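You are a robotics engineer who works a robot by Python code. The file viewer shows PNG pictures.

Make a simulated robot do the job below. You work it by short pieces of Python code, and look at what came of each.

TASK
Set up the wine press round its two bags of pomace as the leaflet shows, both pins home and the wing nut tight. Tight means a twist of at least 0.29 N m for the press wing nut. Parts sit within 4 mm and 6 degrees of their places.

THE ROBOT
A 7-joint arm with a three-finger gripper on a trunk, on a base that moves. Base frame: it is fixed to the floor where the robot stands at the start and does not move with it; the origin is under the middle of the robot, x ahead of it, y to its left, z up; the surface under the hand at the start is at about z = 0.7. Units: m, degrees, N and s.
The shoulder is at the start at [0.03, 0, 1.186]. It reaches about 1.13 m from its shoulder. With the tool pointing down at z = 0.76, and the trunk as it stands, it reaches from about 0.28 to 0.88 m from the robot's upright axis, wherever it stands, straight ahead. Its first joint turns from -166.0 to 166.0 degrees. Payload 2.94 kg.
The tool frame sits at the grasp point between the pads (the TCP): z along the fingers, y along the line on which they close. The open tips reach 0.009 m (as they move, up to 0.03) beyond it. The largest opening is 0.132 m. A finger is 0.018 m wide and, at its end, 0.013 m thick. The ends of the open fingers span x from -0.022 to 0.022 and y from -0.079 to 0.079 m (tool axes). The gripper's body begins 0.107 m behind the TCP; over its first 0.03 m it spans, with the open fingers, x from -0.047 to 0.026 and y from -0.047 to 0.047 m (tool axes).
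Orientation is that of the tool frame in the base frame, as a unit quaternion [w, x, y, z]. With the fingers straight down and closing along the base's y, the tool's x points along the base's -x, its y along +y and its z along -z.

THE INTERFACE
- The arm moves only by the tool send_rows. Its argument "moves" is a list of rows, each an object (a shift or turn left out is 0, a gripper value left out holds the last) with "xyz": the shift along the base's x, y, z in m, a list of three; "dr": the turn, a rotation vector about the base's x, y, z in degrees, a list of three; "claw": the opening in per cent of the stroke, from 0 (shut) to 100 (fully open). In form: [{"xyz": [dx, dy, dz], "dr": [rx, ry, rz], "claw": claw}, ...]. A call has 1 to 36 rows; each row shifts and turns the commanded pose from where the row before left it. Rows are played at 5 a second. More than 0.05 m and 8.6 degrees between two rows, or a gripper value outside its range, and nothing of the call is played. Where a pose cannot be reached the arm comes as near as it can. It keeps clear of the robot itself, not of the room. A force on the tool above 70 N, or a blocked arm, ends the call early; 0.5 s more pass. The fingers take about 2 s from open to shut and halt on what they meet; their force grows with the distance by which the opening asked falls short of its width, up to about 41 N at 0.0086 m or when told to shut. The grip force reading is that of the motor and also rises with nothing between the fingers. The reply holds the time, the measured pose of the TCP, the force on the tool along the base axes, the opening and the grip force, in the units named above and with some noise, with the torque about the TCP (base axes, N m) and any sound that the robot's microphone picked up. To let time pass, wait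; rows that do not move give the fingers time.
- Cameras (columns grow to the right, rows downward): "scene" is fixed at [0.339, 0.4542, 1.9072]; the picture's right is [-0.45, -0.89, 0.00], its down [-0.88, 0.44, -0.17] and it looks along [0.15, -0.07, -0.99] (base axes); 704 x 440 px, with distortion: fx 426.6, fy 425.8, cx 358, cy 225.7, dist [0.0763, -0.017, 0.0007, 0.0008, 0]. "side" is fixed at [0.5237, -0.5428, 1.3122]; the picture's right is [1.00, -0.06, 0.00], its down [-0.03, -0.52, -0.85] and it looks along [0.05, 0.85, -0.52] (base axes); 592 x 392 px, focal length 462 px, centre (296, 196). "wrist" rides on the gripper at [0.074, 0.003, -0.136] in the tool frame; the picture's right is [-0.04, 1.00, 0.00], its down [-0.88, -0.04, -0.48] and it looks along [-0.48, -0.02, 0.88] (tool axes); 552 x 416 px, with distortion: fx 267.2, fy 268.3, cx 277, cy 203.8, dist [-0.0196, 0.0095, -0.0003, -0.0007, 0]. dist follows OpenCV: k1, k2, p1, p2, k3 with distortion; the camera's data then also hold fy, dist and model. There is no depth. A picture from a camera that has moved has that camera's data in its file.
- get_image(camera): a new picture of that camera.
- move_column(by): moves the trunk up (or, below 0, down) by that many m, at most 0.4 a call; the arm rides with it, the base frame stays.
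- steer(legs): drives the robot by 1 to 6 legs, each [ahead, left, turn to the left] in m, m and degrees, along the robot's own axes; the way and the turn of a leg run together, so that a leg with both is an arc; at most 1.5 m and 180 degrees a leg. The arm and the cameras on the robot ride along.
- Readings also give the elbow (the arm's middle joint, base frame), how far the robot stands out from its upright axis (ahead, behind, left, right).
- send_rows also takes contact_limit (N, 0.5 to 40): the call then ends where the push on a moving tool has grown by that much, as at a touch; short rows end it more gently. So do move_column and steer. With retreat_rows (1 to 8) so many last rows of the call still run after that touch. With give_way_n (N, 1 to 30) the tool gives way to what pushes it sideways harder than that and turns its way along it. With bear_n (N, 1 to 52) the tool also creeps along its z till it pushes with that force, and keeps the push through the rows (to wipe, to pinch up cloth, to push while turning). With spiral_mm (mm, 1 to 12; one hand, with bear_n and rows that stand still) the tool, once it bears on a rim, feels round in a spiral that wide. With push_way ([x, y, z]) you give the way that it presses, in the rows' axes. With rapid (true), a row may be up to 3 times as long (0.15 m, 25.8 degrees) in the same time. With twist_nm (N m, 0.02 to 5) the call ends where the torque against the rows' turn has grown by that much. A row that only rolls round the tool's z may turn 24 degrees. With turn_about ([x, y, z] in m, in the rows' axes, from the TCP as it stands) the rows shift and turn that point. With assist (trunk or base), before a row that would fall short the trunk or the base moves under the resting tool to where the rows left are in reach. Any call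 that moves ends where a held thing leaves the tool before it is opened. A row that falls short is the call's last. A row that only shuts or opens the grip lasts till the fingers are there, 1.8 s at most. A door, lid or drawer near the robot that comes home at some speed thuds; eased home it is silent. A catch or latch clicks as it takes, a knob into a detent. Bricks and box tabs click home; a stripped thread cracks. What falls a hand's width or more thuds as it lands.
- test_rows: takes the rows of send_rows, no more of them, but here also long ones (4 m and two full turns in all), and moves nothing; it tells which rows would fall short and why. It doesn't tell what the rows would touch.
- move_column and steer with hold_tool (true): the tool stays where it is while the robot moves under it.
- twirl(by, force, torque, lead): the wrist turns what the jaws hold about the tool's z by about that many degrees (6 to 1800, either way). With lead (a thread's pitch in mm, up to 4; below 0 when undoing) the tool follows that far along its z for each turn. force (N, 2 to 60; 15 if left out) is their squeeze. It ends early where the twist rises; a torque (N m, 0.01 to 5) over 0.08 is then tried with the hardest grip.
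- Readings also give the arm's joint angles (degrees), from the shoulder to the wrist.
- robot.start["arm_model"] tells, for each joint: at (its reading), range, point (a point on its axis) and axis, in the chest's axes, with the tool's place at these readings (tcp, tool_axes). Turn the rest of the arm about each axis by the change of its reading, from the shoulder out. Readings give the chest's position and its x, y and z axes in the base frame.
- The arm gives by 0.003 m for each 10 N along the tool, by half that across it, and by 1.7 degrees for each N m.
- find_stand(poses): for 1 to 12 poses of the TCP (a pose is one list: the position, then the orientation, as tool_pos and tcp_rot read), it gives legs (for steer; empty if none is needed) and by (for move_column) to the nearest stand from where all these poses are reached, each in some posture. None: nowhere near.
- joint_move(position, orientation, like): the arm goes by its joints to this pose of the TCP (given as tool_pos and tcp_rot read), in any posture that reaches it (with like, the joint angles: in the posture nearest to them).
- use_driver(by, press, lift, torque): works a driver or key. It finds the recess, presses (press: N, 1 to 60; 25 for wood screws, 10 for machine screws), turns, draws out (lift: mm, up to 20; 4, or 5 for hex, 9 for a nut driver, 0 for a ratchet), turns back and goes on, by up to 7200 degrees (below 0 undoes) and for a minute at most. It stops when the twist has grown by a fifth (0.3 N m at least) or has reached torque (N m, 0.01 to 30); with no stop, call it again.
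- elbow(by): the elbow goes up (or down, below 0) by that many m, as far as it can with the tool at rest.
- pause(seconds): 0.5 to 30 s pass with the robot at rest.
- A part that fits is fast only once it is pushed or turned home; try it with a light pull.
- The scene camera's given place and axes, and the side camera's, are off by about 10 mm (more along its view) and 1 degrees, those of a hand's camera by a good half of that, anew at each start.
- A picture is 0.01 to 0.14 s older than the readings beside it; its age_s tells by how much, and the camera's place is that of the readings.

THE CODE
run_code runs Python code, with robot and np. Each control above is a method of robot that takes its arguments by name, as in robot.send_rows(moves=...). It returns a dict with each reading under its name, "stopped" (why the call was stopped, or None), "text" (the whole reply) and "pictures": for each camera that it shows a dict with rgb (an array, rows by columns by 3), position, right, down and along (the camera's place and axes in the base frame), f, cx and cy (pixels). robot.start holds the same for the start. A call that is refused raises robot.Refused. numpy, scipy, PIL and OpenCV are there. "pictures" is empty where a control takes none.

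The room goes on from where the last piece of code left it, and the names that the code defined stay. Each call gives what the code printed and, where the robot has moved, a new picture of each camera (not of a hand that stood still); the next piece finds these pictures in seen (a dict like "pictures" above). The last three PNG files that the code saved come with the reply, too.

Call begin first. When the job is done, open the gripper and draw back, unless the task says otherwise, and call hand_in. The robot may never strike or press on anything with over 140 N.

Request:
begin()

```text
The code runs in /workdir/runs/start0.
t: 0.0
tool_pos: [0.5074, -0.0379, 1.0199]
tcp_rot: [0.0, 0.0, 1.0, 0.0]
ft_force: [0.3, 0.6, 0.7]
moment: [-0.03, 0.0, -0.02]
width: 0.1319
gripper_force: 0.2
joint angles: [4.6, 5.6, 27.1, 107.4, 0.0, 39.8, -4.6]
elbow: [0.2072, -0.0135, 1.5727]
trunk travel left (down, up): [-0.25, 0.29]
robot x, y, heading: [-0.0008, -0.0016, -0.1]
stands out: [0.563, 0.27, 0.309, 0.27]
chest position: [0.0054, 0.0004, 1.1909]
chest axes: [[1.0, 0.0, -0.0039], [0.0, 1.0, -0.0007], [0.0039, 0.0007, 1.0]]
at 0 s; pictures: scene, wrist, side
```

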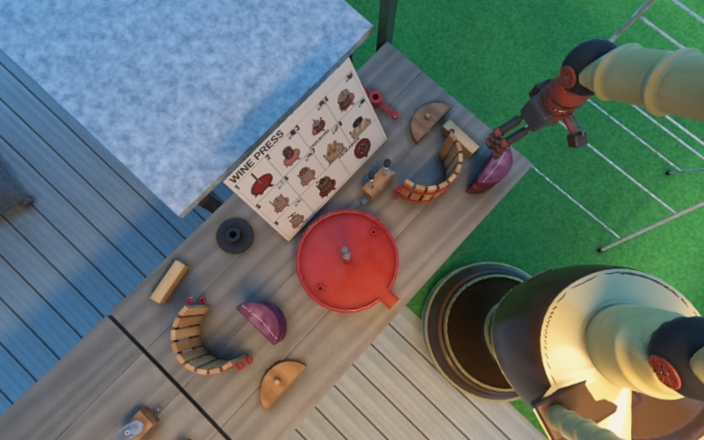

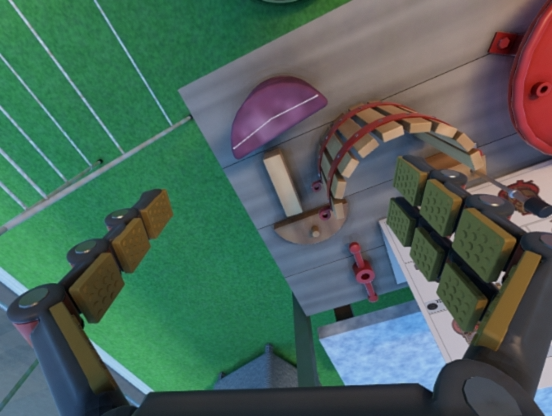

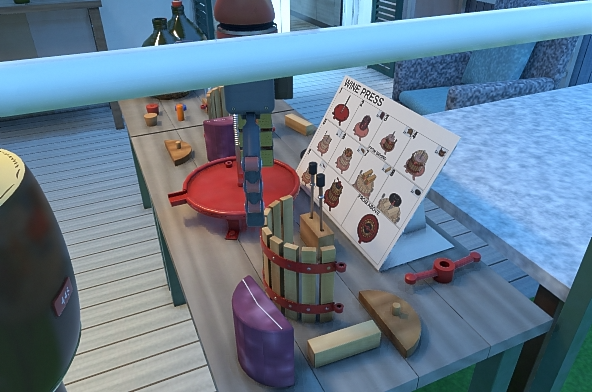

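```python
import cv2, json
from PIL import Image
print(robot.start.keys())
print(robot.start['arm_model'])
P=robot.start['pictures']
for k,v in P.items():
    print(k,{a:b for a,b in v.items() if a!='rgb'})
def save(rgb,name,box=None,s=2):
    im=Image.fromarray(np.asarray(rgb).astype(np.uint8))
    if box: im=im.crop(box)
    im=im.resize((int(im.width*s),int(im.height*s)),Image.LANCZOS)
    im.save(name)
save(P['scene']['rgb'],'a.png',(120,30,540,440),3)
save(P['side']['rgb'],'b.png',(130,60,560,392),3)
save(P['scene']['rgb'],'c.png',(215,50,395,245),6)
```

```text
dict_keys(['stopped', 'text', 't', 'tool_pos', 'tcp_rot', 'ft_force', 'moment', 'width', 'gripper_force', 'joint angles', 'elbow', 'trunk travel left (down, up)', 'robot x, y, heading', 'stands out', 'chest position', 'chest axes', 'pictures', 'arm_model'])
{'at': [4.58, 5.56, 27.12, 107.38, 0.02, 39.78, -4.59], 'range': [[-164.0, 164.0], [-84.0, 118.0], [-26.0, 95.0], [2.0, 147.0], [-164.0, 164.0], [-115.0, 115.0], [-172.0, 172.0]], 'point': [[0.0261, -0.0007, -0.1828], [0.0254, -0.0008, -0.0048], [0.0461, -0.0027, 0.2178], [0.2007, -0.0153, 0.3842], [0.3173, -0.0245, 0.31], [0.4978, -0.0388, 0.0955], [0.4982, -0.0387, 0.0255]], 'axis': [[0.0039, 0.0007, -1.0], [0.0798, 0.9968, 0.001], [0.0798, 0.9968, 0.001], [0.0798, 0.9968, 0.001], [0.6429, -0.0507, -0.7643], [0.08, 0.9968, 0.0012], [0.0067, 0.0007, -1.0]], 'slides': [False, False, False, False, False, False, False], 'tcp': [0.4995, -0.0386, -0.1725], 'tool_axes': [[-1.0, -0.0001, -0.0067], [-0.0001, 1.0, 0.0007], [0.0067, 0.0007, -1.0]]}
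scene {'position': array([0.339 , 0.4542, 1.9072]), 'right': array([-0.4483, -0.8939,  0.    ]), 'down': array([-0.8813,  0.442 , -0.1673]), 'along': array([ 0.1495, -0.075 , -0.9859]), 'f': 426.6, 'cx': 358.0, 'cy': 225.7, 'fy': 425.8, 'dist': array([ 0.0763, -0.017 ,  0.0007,  0.0008,  0.    ]), 'model': 'radial', 'age_s': 0.056}
wrist {'position': array([ 0.4348, -0.0343,  1.1567]), 'right': array([ 4.400e-02,  9.991e-01, -6.000e-04]), 'down': array([ 0.8786, -0.0384,  0.4761]), 'along': array([ 0.4756, -0.0214, -0.8794]), 'f': 267.2, 'cx': 277.0, 'cy': 203.8, 'fy': 268.3, 'dist': array([-0.0196,  0.0095, -0.0003, -0.0007,  0.    ]), 'model': 'radial', 'age_s': 0.02}
side {'position': array([ 0.5237, -0.5428,  1.3122]), 'right': array([ 0.9984, -0.0558,  0.    ]), 'down': array([-0.0292, -0.5218, -0.8526]), 'along': array([ 0.0476,  0.8512, -0.5226]), 'f': 462.5, 'cx': 296.0, 'cy': 196.0, 'age_s': 0.08}
at 0 s; pictures: a.png, b.png, c.png
```

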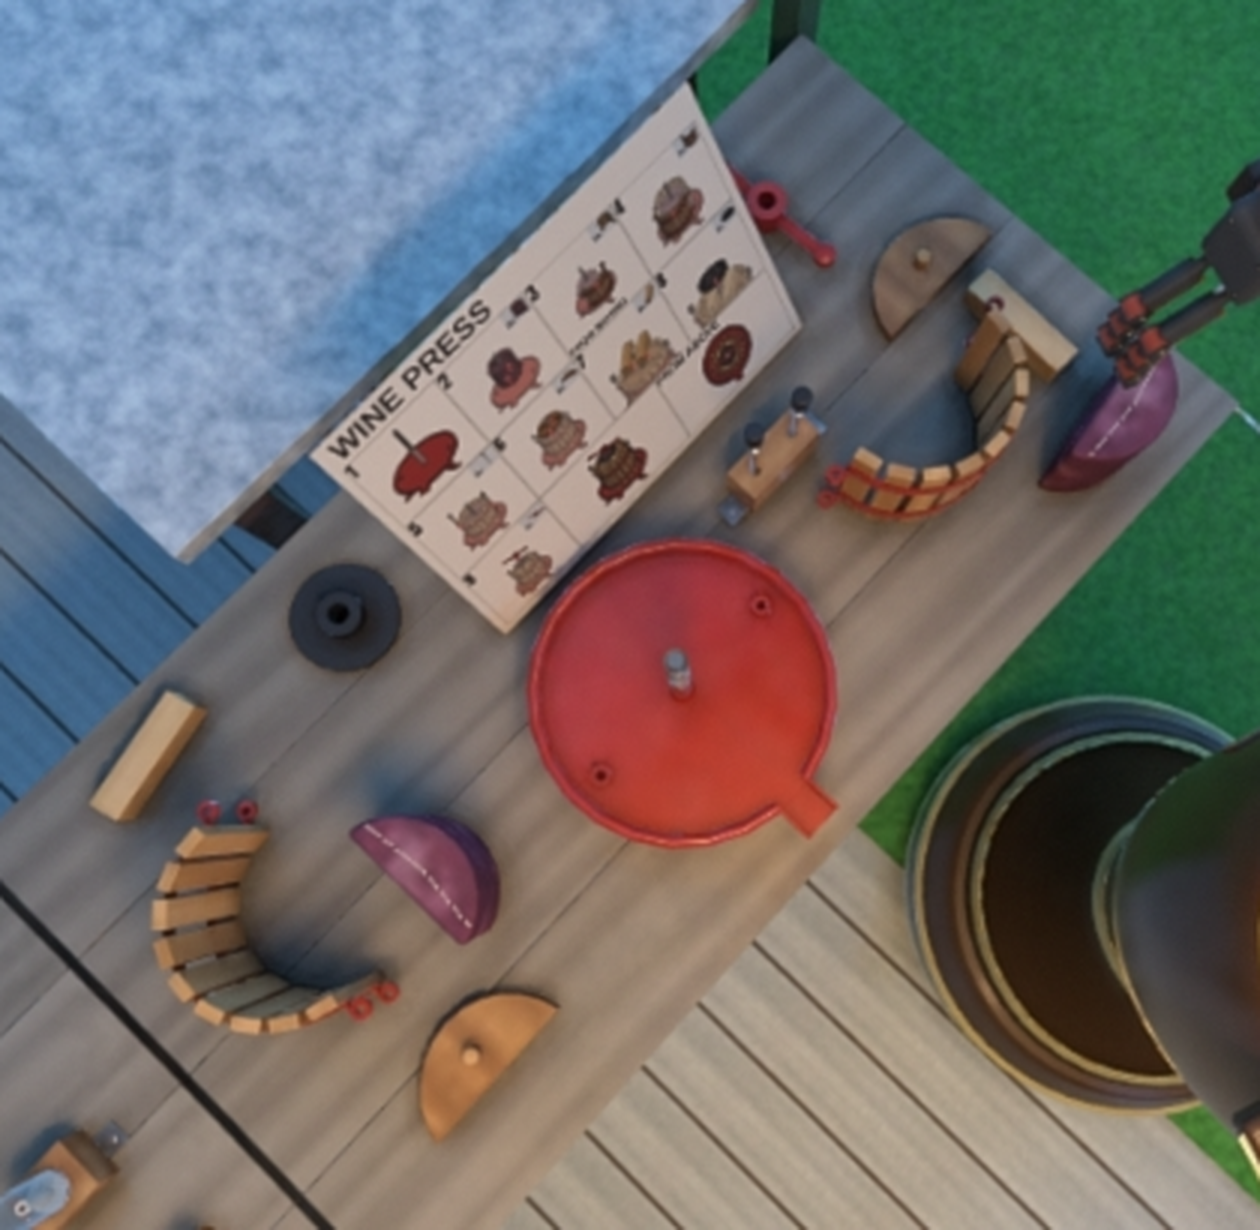

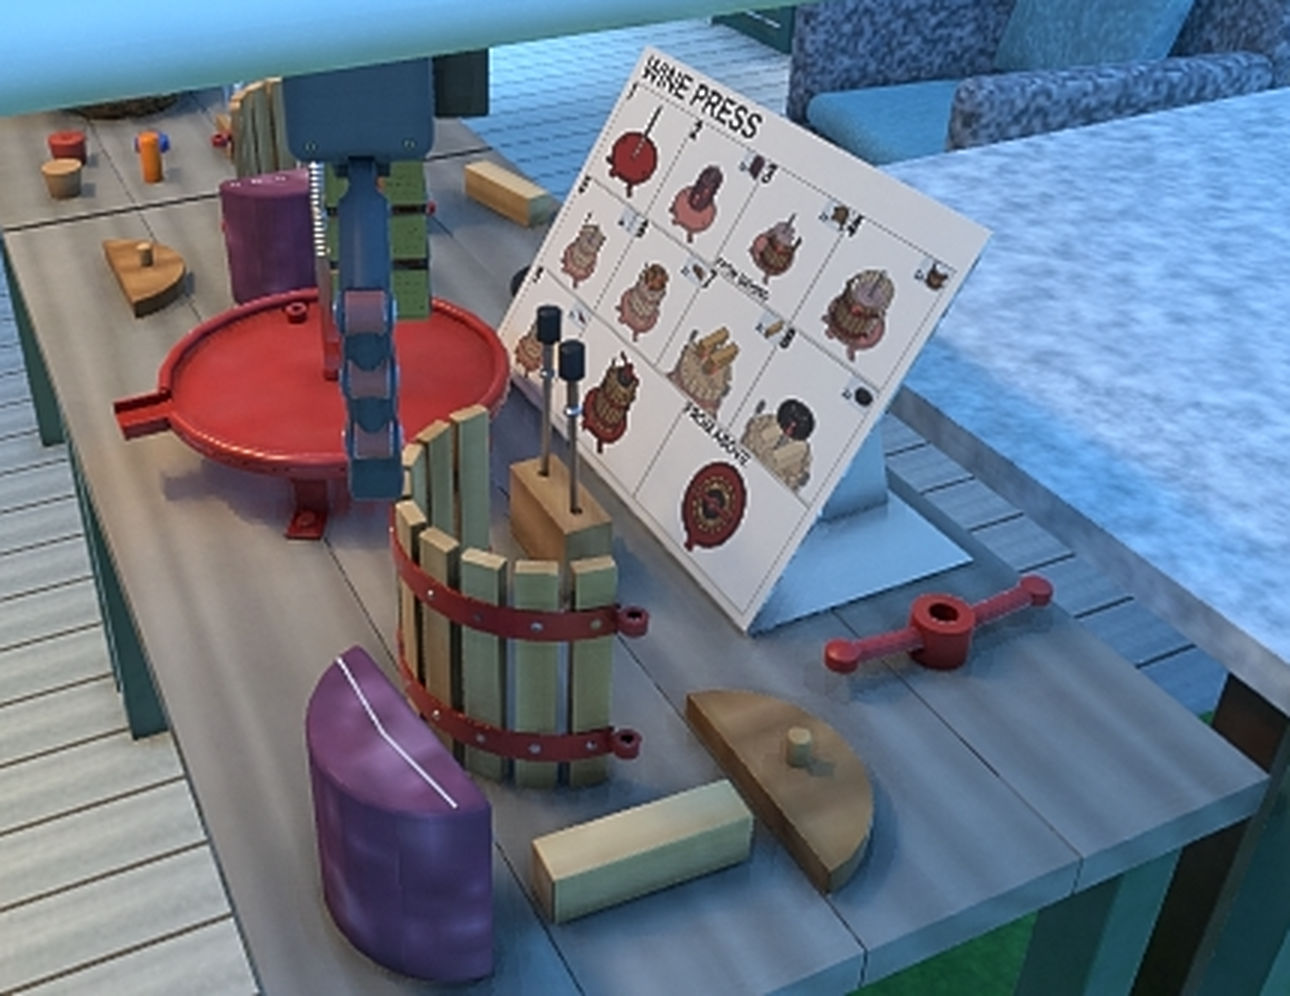

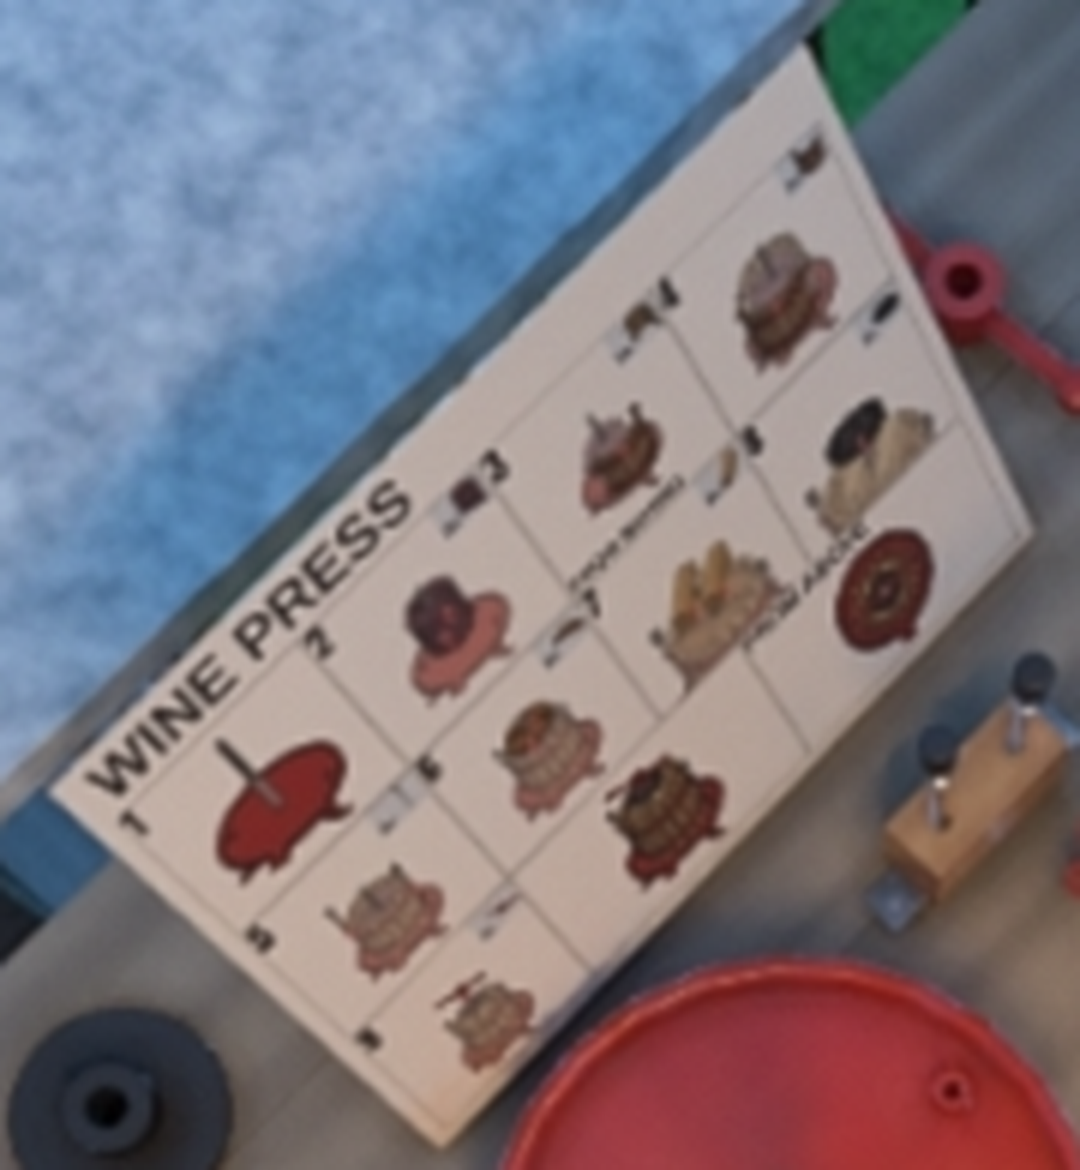

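```python
from scipy.spatial.transform import Rotation as Rot
from scipy.optimize import least_squares
np.set_printoptions(precision=4,suppress=True,linewidth=150)
def camK(c):
    return np.array([[c['f'],0,c['cx']],[0,c.get('fy',c['f']),c['cy']],[0,0,1.]]), np.array(c.get('dist',np.zeros(5)),float)
def camR(c):
    R=np.array([c['right'],c['down'],c['along']],float).T
    u,s,vt=np.linalg.svd(R); return u@vt
def ray(c,uv):
    K,d=camK(c)
    p=cv2.undistortPoints(np.array(uv,float).reshape(-1,1,2),K,d).reshape(-1,2)
    r=np.c_[p,np.ones(len(p))]@camR(c).T
    r/=np.linalg.norm(r,axis=1)[:,None]
    return r if np.ndim(uv)>1 else r[0]
def bp(c,uv,z):
    r=ray(c,uv); o=np.array(c['position'])
    if r.ndim==1: return o+r*(z-o[2])/r[2]
    return o+r*((z-o[2])/r[:,2])[:,None]
def proj(c,X):
    K,d=camK(c); X=np.array(X,float)
    Y=(X.reshape(-1,3)-c['position'])@camR(c)
    p,_=cv2.projectPoints(Y,np.zeros(3),np.zeros(3),K,d)
    p=p.reshape(-1,2)
    return p if X.ndim>1 else p[0]
def tri(obs):
    A=np.zeros((3,3));b=np.zeros(3)
    for c,uv in obs:
        r=ray(c,uv);M=np.eye(3)-np.outer(r,r);A+=M;b+=M@c['position']
    X=np.linalg.solve(A,b)
    return X,[np.round(proj(c,X)-np.array(uv),1) for c,uv in obs]
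S=P['scene'];D=P['side'];W=P['wrist']
def sa(x,y): return (120+x/3,30+y/3)
def sb(x,y): return (130+x/3,60+y/3)
for n,uv,z in [('corner1',sa(800,38),.7),('corner2',sa(1236,410),.7),('edge',sa(530,1195),.7),('edge back',sa(0,815),.7),('tray',sa(682,695),.75),('sock1',sa(761,605),.75),('sock2',sa(601,775),.75),('spout',sa(824,822),.75),
  ('disc',sa(343,616),.71),('block2',sa(148,755),.73),('bag2',sa(430,870),.8),('half2',sa(240,930),.75),('plate2',sa(471,1054),.73),('plate1',sa(922,258),.73),('nut',sa(767,201),.72),('block1',sa(1020,320),.73),('bag1',sa(1120,430),.8),('leaf bl',sa(505,632),.7),('leaf br',sa(802,326),.7)]:
    print(n,bp(S,uv,z))
print('leaf tr',tri([(S,sa(688,82)),(D,sb(992,233))]))
print('leaf tl',tri([(S,sa(310,457)),(D,sb(645,46))]))
print('leaf br',tri([(S,sa(802,326)),(D,sb(748,630))]))
print('pin1',tri([(S,sa(801,397)),(D,sb(572,345))]))
print('pin2',tri([(S,sa(753,432)),(D,sb(548,311))]))
print('nut',tri([(S,sa(767,201)),(D,sb(941,607))]))
print('sock2',tri([(S,sa(601,775)),(D,sb(295,309))]))
print('corner',tri([(S,sa(800,38)),(D,sb(1268,778))]))
```

```text
corner1 [0.9907 0.0296 0.7   ]
corner2 [ 0.4516 -0.1664  0.7   ]
edge [0.1132 0.747  0.7   ]
edge back [0.6252 1.0369 0.7   ]
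tray [0.4389 0.4364 0.75  ]
sock1 [0.4804 0.3352 0.75  ]
sock2 [0.4074 0.5328 0.75  ]
spout [0.2817 0.3739 0.75  ]
disc [0.6523 0.6872 0.71  ]
block2 [0.6089 0.8888 0.73  ]
bag2 [0.3981 0.6915 0.8   ]
half2 [0.4291 0.868  0.75  ]
plate2 [0.244  0.7381 0.73  ]
plate1 [0.7169 0.0393 0.73  ]
nut [0.8412 0.144  0.72  ]
block1 [ 0.6189 -0.0146  0.73  ]
bag1 [ 0.4721 -0.0159  0.8   ]
leaf bl [0.5723 0.5591 0.7   ]
leaf br [0.7174 0.1672 0.7   ]
leaf tr (array([0.8632, 0.216 , 0.959 ]), [array([-0.5, -2.2]), array([-2.6,  1.1])])
leaf tl (array([0.7117, 0.6113, 0.9587]), [array([-0.3, -0.6]), array([-0.5,  0.2])])
leaf br (array([0.7258, 0.1653, 0.6945]), [array([-0.9, -2. ]), array([-3.1,  0.8])])
pin1 (array([0.6112, 0.2384, 0.8776]), [array([-0.7, -1.5]), array([-2.1,  0.5])])
pin2 (array([0.6011, 0.288 , 0.8771]), [array([-0.6, -1.1]), array([-1.4,  0.4])])
nut (array([0.8457, 0.1443, 0.7259]), [array([-0.7, -2.2]), array([-3.2,  1. ])])
sock2 (array([0.4075, 0.5323, 0.7584]), [array([-0.1, -0.2]), array([-0.2,  0. ])])
corner (array([1.0075, 0.0221, 0.6873]), [array([-0.6, -3.1]), array([-5.2,  1.4])])
at 0 s; pictures: none, as the robot has not moved
```

```python
R0=np.diag([-1.,1,-1])
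def q2R(q): return Rot.from_quat([q[1],q[2],q[3],q[0]]).as_matrix()
def R2q(R):
    q=Rot.from_matrix(R).as_quat(); return [float(q[3]),float(q[0]),float(q[1]),float(q[2])]
def Rz(a): return Rot.from_euler('z',a,degrees=True).as_matrix()
def Ry(a): return Rot.from_euler('y',a,degrees=True).as_matrix()
def Rx(a): return Rot.from_euler('x',a,degrees=True).as_matrix()
def Rd(yaw,pitch=0,roll=0):
    # pitch>0: fingers lean forward (along the yaw direction)
    return Rz(yaw)@Ry(-pitch)@Rx(roll)@R0
def ypr(R):
    a=Rot.from_matrix(R@R0.T).as_euler('ZYX',degrees=True); return np.array([a[0],-a[1],a[2]])
class St: pass
st=St(); st.r=robot.start
def upd(r,show=True):
    st.r=r; st.p=np.array(r['tool_pos'],float); st.R=q2R(r['tcp_rot'])
    if show: print('t',r['t'],'p',st.p,'ypr',np.round(ypr(st.R),1),'F',r['ft_force'],'M',r['moment'],'w',r['width'],'g',r['gripper_force'],'stop',r['stopped'], ('SOUND '+str([ (k,r[k]) for k in r if 'sound' in k or 'heard' in k]) if any('sound' in k or 'heard' in k for k in r) else ''))
    return r
upd(robot.start)
def mkrows(dp,dR,claw=None,step=0.04,astep=7,n=None):
    dp=np.array(dp,float); rv=np.degrees(Rot.from_matrix(dR).as_rotvec())
    if n is None: n=max(1,int(np.ceil(max(np.linalg.norm(dp)/step,np.linalg.norm(rv)/astep))))
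    rows=[{'xyz':(dp/n).tolist(),'dr':(rv/n).tolist()} for i in range(n)]
    if claw is not None:
        for r in rows: r['claw']=float(claw)
    return rows
def send(rows,show=True,**kw):
    for i in range(0,len(rows),36):
        r=robot.send_rows(moves=rows[i:i+36],**kw); upd(r,show and (i+36>=len(rows) or r['stopped']))
        if r['stopped']: break
    return r
def goto(p=None,R=None,claw=None,step=0.04,astep=7,show=True,**kw):
    p=st.p if p is None else np.array(p,float); R=st.R if R is None else R
    return send(mkrows(p-st.p,R@st.R.T,claw,step,astep),show=show,**kw)
def rel(d,step=0.04,claw=None,show=True,**kw):
    return send(mkrows(d,np.eye(3),claw,step),show=show,**kw)
PIC={}
def pic(cam,name=None):
    r=robot.get_image(camera=cam); c=r['pictures'][cam]
    if 'tool_pos' in r:
        upd(r,False)
    c=dict(c); c['tp']=st.p.copy(); c['tR']=st.R.copy()
    if name: PIC[name]=c
    return c
r=goto([0.48,-0.038,1.15],Rd(0)); print(r['text'])
TH=20.3; U=Rz(TH)[:,0]; V=Rz(TH)[:,1]; Z=np.array([0,0,1.])
r=upd(robot.steer(legs=[[0,0,20.4],[0.0,0.25,0]])); print(r['text'])
```

```text
t 0.0 p [ 0.5074 -0.0379  1.0199] ypr [ 0. -0.  0.] F [0.3, 0.6, 0.7] M [-0.03, 0.0, -0.02] w 0.1319 g 0.2 stop None 
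t 2.0 p [ 0.4774 -0.0388  1.1516] ypr [ 0.  -0.  -0.1] F [0.0, 0.5, -0.4] M [-0.02, -0.01, 0.01] w 0.1319 g 0.1 stop None 
t: 2.0
tool_pos: [0.4774, -0.0388, 1.1516]
tcp_rot: [0.0, 0.0, 1.0, -0.001]
ft_force: [0.0, 0.5, -0.4]
moment: [-0.02, -0.01, 0.01]
width: 0.1319
gripper_force: 0.1
joint angles: [5.1, -4.6, 20.1, 108.9, 0.0, 55.5, -5.1]
elbow: [0.1101, -0.0061, 1.6141]
joints allow a turn about the tool's z of: [170.0, -160.0]
trunk travel left (down, up): [-0.25, 0.29]
robot x, y, heading: [-0.0008, -0.0016, -0.1]
stands out: [0.532, 0.27, 0.309, 0.27]
chest position: [0.0026, 0.0009, 1.1919]
chest axes: [[1.0, 0.0, -0.003], [0.0, 1.0, -0.0007], [0.003, 0.0007, 1.0]]
t 5.5 p [0.3755 0.3581 1.1504] ypr [20.5 -0.  -0.1] F [-0.2, 1.0, 0.2] M [-0.01, -0.02, -0.03] w 0.1319 g 0.1 stop None 
t: 5.5
tool_pos: [0.3755, 0.3581, 1.1504]
tcp_rot: [0.0, -0.178, 0.984, -0.001]
ft_force: [-0.2, 1.0, 0.2]
moment: [-0.01, -0.02, -0.03]
width: 0.1319
gripper_force: 0.1
joint angles: [7.8, -2.8, 19.9, 107.0, 1.0, 56.4, -8.4]
elbow: [0.0351, 0.2584, 1.6114]
trunk travel left (down, up): [-0.25, 0.29]
robot x, y, heading: [-0.0859, 0.2262, 20.4]
stands out: [0.532, 0.286, 0.339, 0.269]
chest position: [-0.0981, 0.2447, 1.1872]
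chest axes: [[0.9372, 0.3487, 0.0058], [-0.3486, 0.9371, -0.0182], [-0.0118, 0.015, 0.9998]]
at 6 s; pictures: scene, wrist, side
```

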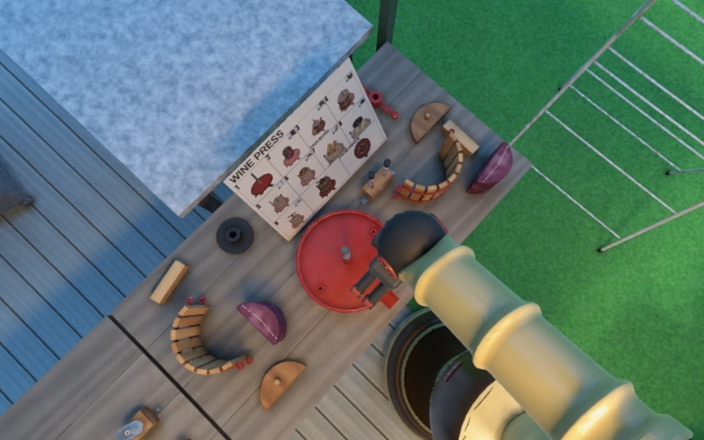

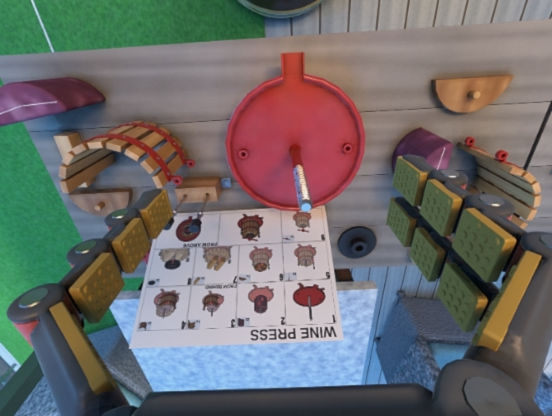

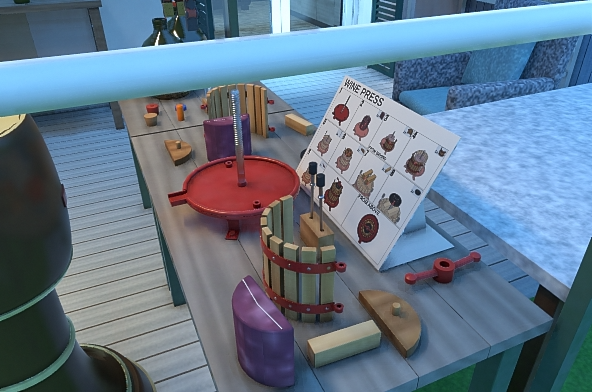

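```python
r=upd(robot.pause(seconds=1)); print(r['text'])
def T(u,v,z): return u*U+v*V+z*Z
def uvz(p): p=np.array(p); return np.stack([p@U,p@V,p@Z],-1)
w0=pic('wrist','w0'); s0=pic('scene','s0'); d0=pic('side','d0')
print('spindle top',tri([(w0,(306,206)),(d0,(235.5,91))]), tri([(S,sa(677,660)),(d0,(235.5,91))]))
goto(T(0.60,0.11,1.12),Rd(TH,15))
goto(T(0.71,0.11,0.95),Rd(TH,22))
w=pic('wrist','L0')
save(np.rot90(w['rgb'],2),'a.png',None,2.5)
```

```text
t 6.5 p [0.3743 0.3566 1.1514] ypr [20.5  0.1 -0. ] F [-0.1, 0.4, -0.3] M [0.0, 0.03, -0.01] w 0.1319 g 0.1 stop None 
t: 6.5
tool_pos: [0.3743, 0.3566, 1.1514]
tcp_rot: [0.001, -0.178, 0.984, 0.0]
ft_force: [-0.1, 0.4, -0.3]
mean force: [0.31, 0.06, -0.25]
moment: [0.0, 0.03, -0.01]
width: 0.1319
gripper_force: 0.1
joint angles: [8.0, -3.0, 19.9, 107.2, 1.0, 56.3, -8.6]
elbow: [0.0336, 0.2586, 1.6114]
trunk travel left (down, up): [-0.25, 0.29]
robot x, y, heading: [-0.0858, 0.2259, 20.4]
stands out: [0.53, 0.286, 0.339, 0.269]
chest position: [-0.0994, 0.2451, 1.1873]
chest axes: [[0.9372, 0.3486, 0.0066], [-0.3485, 0.9371, -0.0176], [-0.0123, 0.0142, 0.9998]]
spindle top (array([0.4489, 0.4196, 0.9884]), [array([ 0. , -0.5]), array([ 0.2, -0.1])]) (array([0.4453, 0.4322, 0.9835]), [array([-0.5, -0.8]), array([-1. ,  0.2])])
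t 9.0 p [0.5304 0.3105 1.1182] ypr [20.2 15.1  0. ] F [0.6, -0.1, -0.5] M [0.02, -0.01, 0.0] w 0.1319 g 0.0 stop None 
t 11.1 p [0.6286 0.3497 0.9521] ypr [20.5 21.7 -0.3] F [0.1, 0.2, -0.2] M [-0.01, -0.01, -0.01] w 0.1319 g 0.2 stop None
at 11 s; pictures: scene, wrist, side, a.png
```

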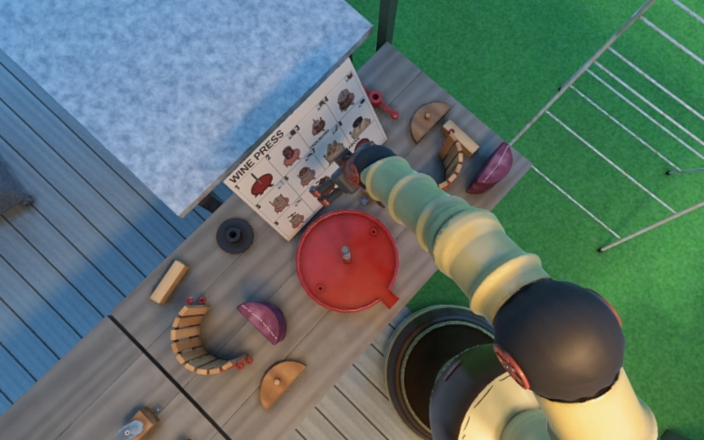

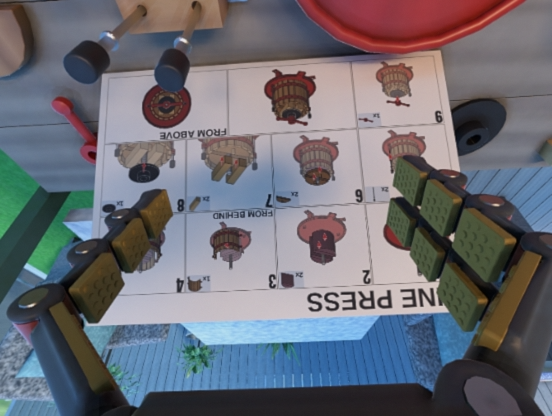

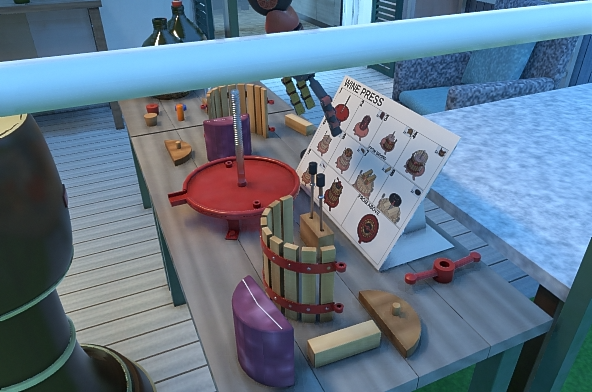

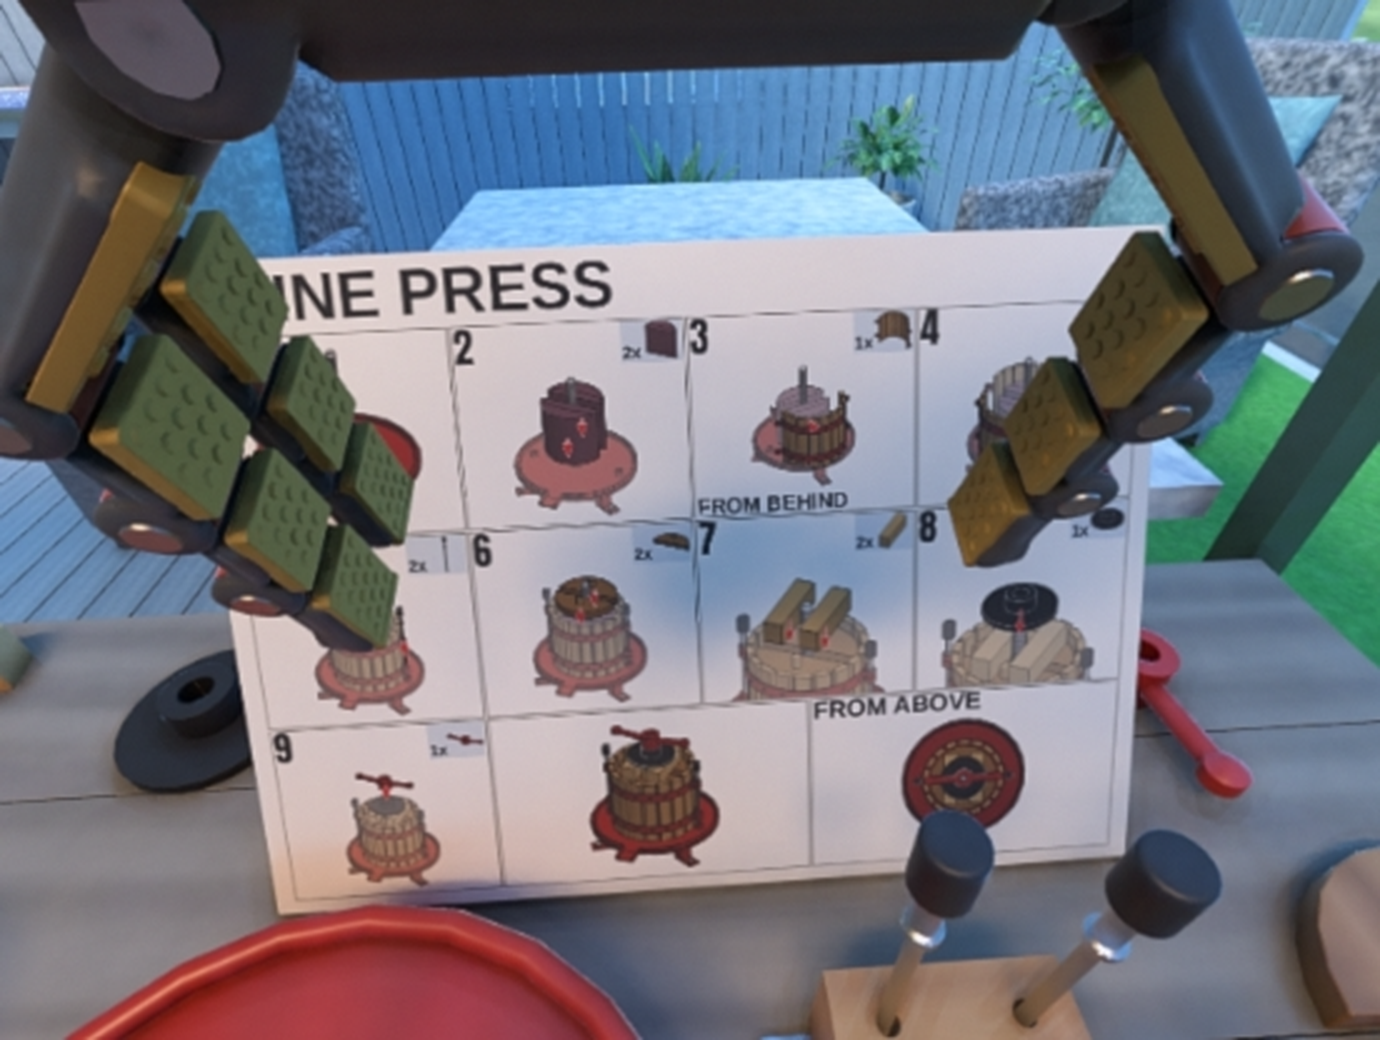

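```python
LC=np.array([0.717,0.388,0.83]); Ln=-0.866*U+0.5*Z; Lup=0.5*U+0.866*Z
camT=np.array([0.074,0.003,-0.136])
def leafshot(v,h,dist=0.215,pitch=30,name=None):
    R=Rd(TH,pitch); C=LC+Ln*dist+V*v+Lup*h
    p=C-R@camT
    print('cam',uvz(C),'tcp',uvz(p))
    goto(p,R); return pic('wrist',name)
def rect(c,v0,v1,h0,h1,s=5000):
    vs=np.arange(v0,v1,-1/s); hs=np.arange(h1,h0,-1/s)
    vv,hh=np.meshgrid(vs,hs)
    X=LC+vv[...,None]*V+hh[...,None]*Lup
    p=proj(c,X.reshape(-1,3)).reshape(vv.shape+(2,)).astype(np.float32)
    return cv2.remap(c['rgb'],p[...,0],p[...,1],cv2.INTER_CUBIC)
a=leafshot(0.0,0.07,name='L1')
save(np.rot90(a['rgb'],2),'a.png',(100,80,460,400),3.5)
b=leafshot(-0.11,0.07,name='L2')
save(np.rot90(b['rgb'],2),'b.png',(100,80,460,400),3.5)
```

```text
cam [0.6559 0.1151 0.9981] tcp [0.788  0.1121 0.9173]
t 12.8 p [0.6988 0.3794 0.9158] ypr [20.2 30.2  0.2] F [-0.3, -0.7, -0.2] M [0.0, 0.0, -0.03] w 0.1319 g 0.0 stop None 
cam [0.6559 0.0051 0.9981] tcp [0.788  0.0021 0.9173]
t 14.0 p [0.7351 0.2758 0.9186] ypr [20.3 29.9  0.1] F [-0.4, 0.2, 0.3] M [0.0, -0.02, 0.01] w 0.1319 g 0.0 stop None
at 14 s; pictures: scene, wrist, side, a.png, b.png
```

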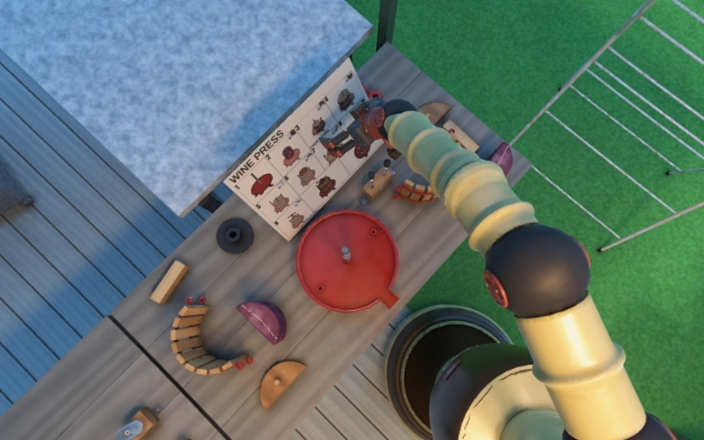

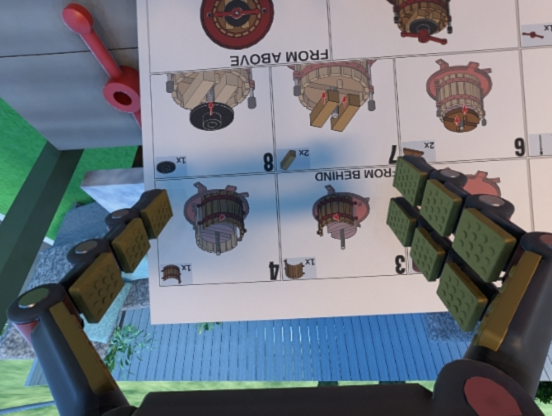

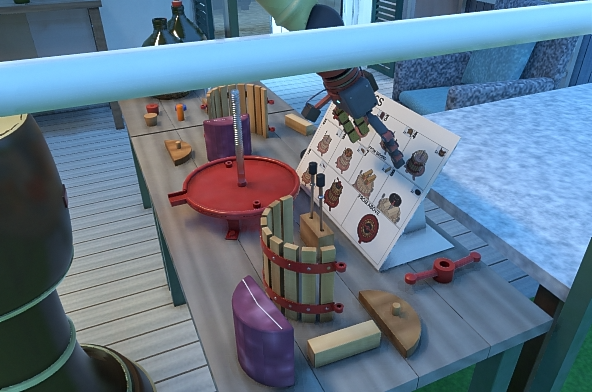

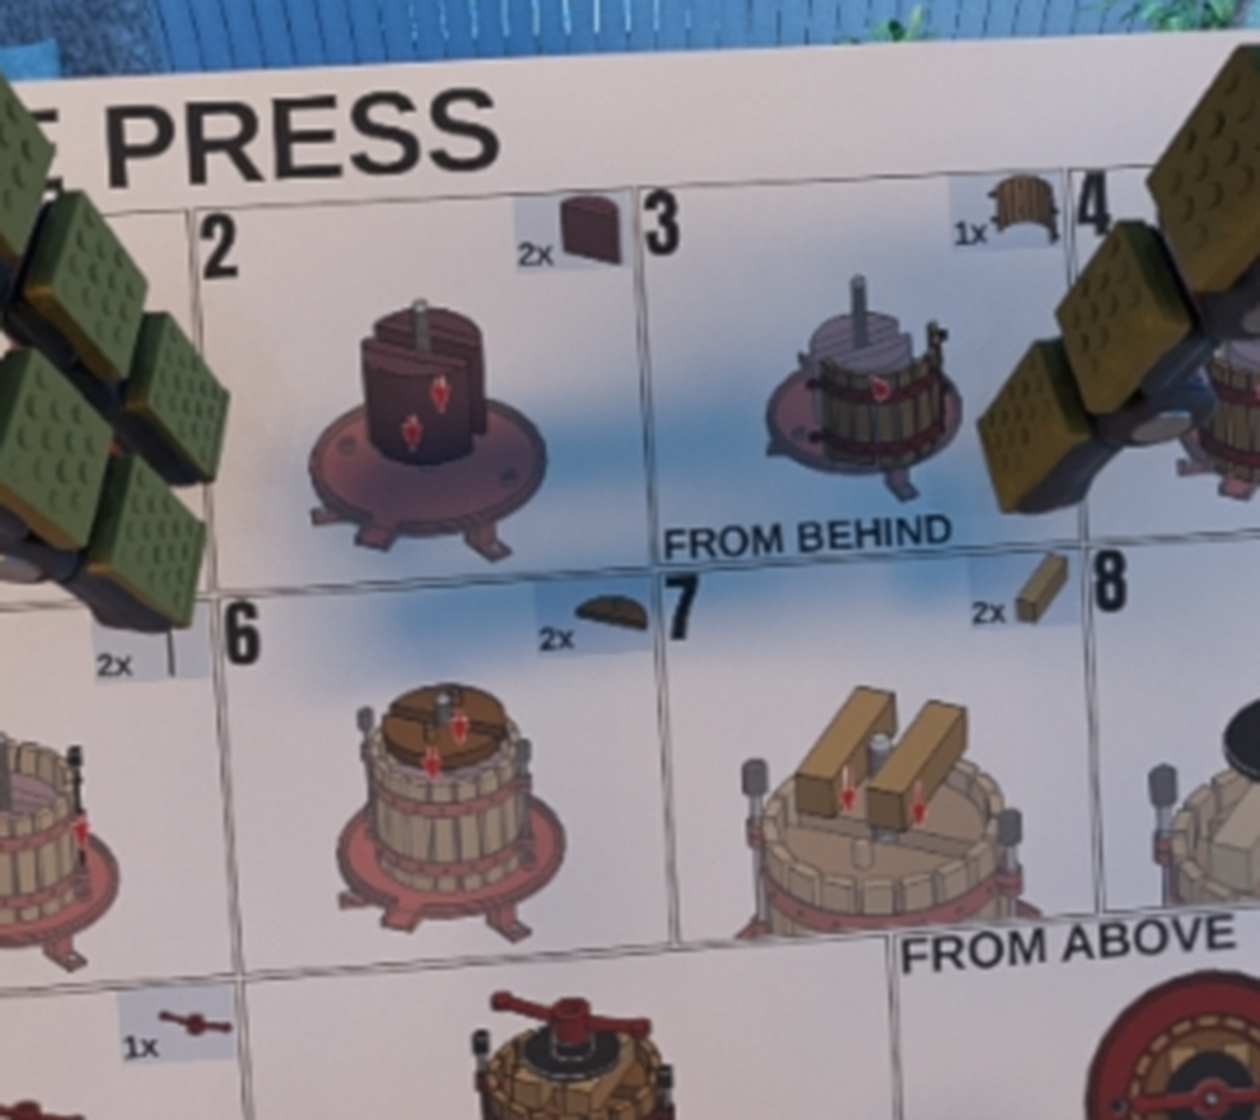

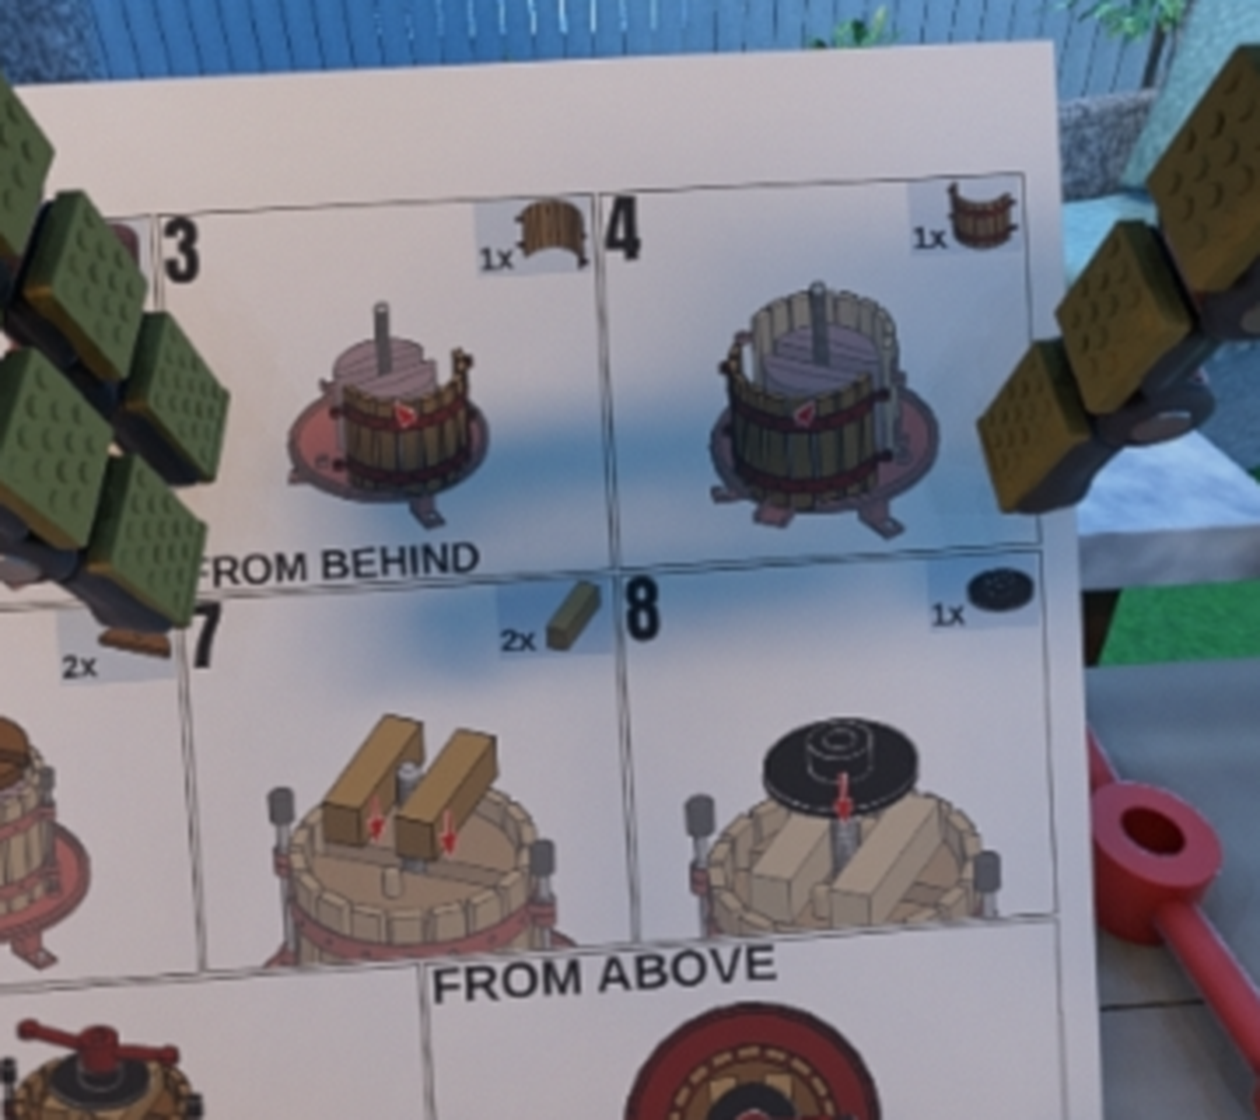

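```python
a=leafshot(-0.11,0.0,dist=0.21,pitch=22,name='L3')
save(np.rot90(a['rgb'],2),'a.png',(160,180,420,416),5)
leafshot(-0.11,0.07,dist=0.215,pitch=25)
leafshot(0.135,0.07,dist=0.215,pitch=25,name='L4')
b=leafshot(0.135,0.03,dist=0.20,pitch=25,name='L5')
save(np.rot90(b['rgb'],2),'b.png',(140,100,420,416),4)
```

```text
cam [0.6252 0.0051 0.935 ] tcp [0.7448 0.0021 0.8366]
t 15.2 p [0.701  0.2622 0.8359] ypr [20.5 22.3 -0.3] F [0.3, -0.1, 0.0] M [-0.01, -0.01, 0.01] w 0.1319 g 0.1 stop None 
cam [0.6559 0.0051 0.9981] tcp [0.7804 0.0021 0.9061]
t 16.1 p [0.7302 0.2714 0.9049] ypr [20.1 24.5  0.6] F [0.2, -0.8, -1.1] M [0.03, -0.01, 0.0] w 0.1319 g 0.1 stop None 
cam [0.6559 0.2501 0.9981] tcp [0.7804 0.2471 0.9061]
t 18.6 p [0.647  0.5022 0.9074] ypr [20.3 25.3 -0.4] F [0.1, -0.6, -0.9] M [0.02, 0.01, 0.0] w 0.1319 g 0.0 stop None 
cam [0.6489 0.2501 0.956 ] tcp [0.7734 0.2471 0.864 ]
t 19.4 p [0.6397 0.501  0.864 ] ypr [20.1 24.9 -0.2] F [-0.1, 0.2, -0.4] M [0.0, 0.02, 0.0] w 0.1319 g 0.1 stop None
at 19 s; pictures: scene, wrist, side, a.png, b.png
```

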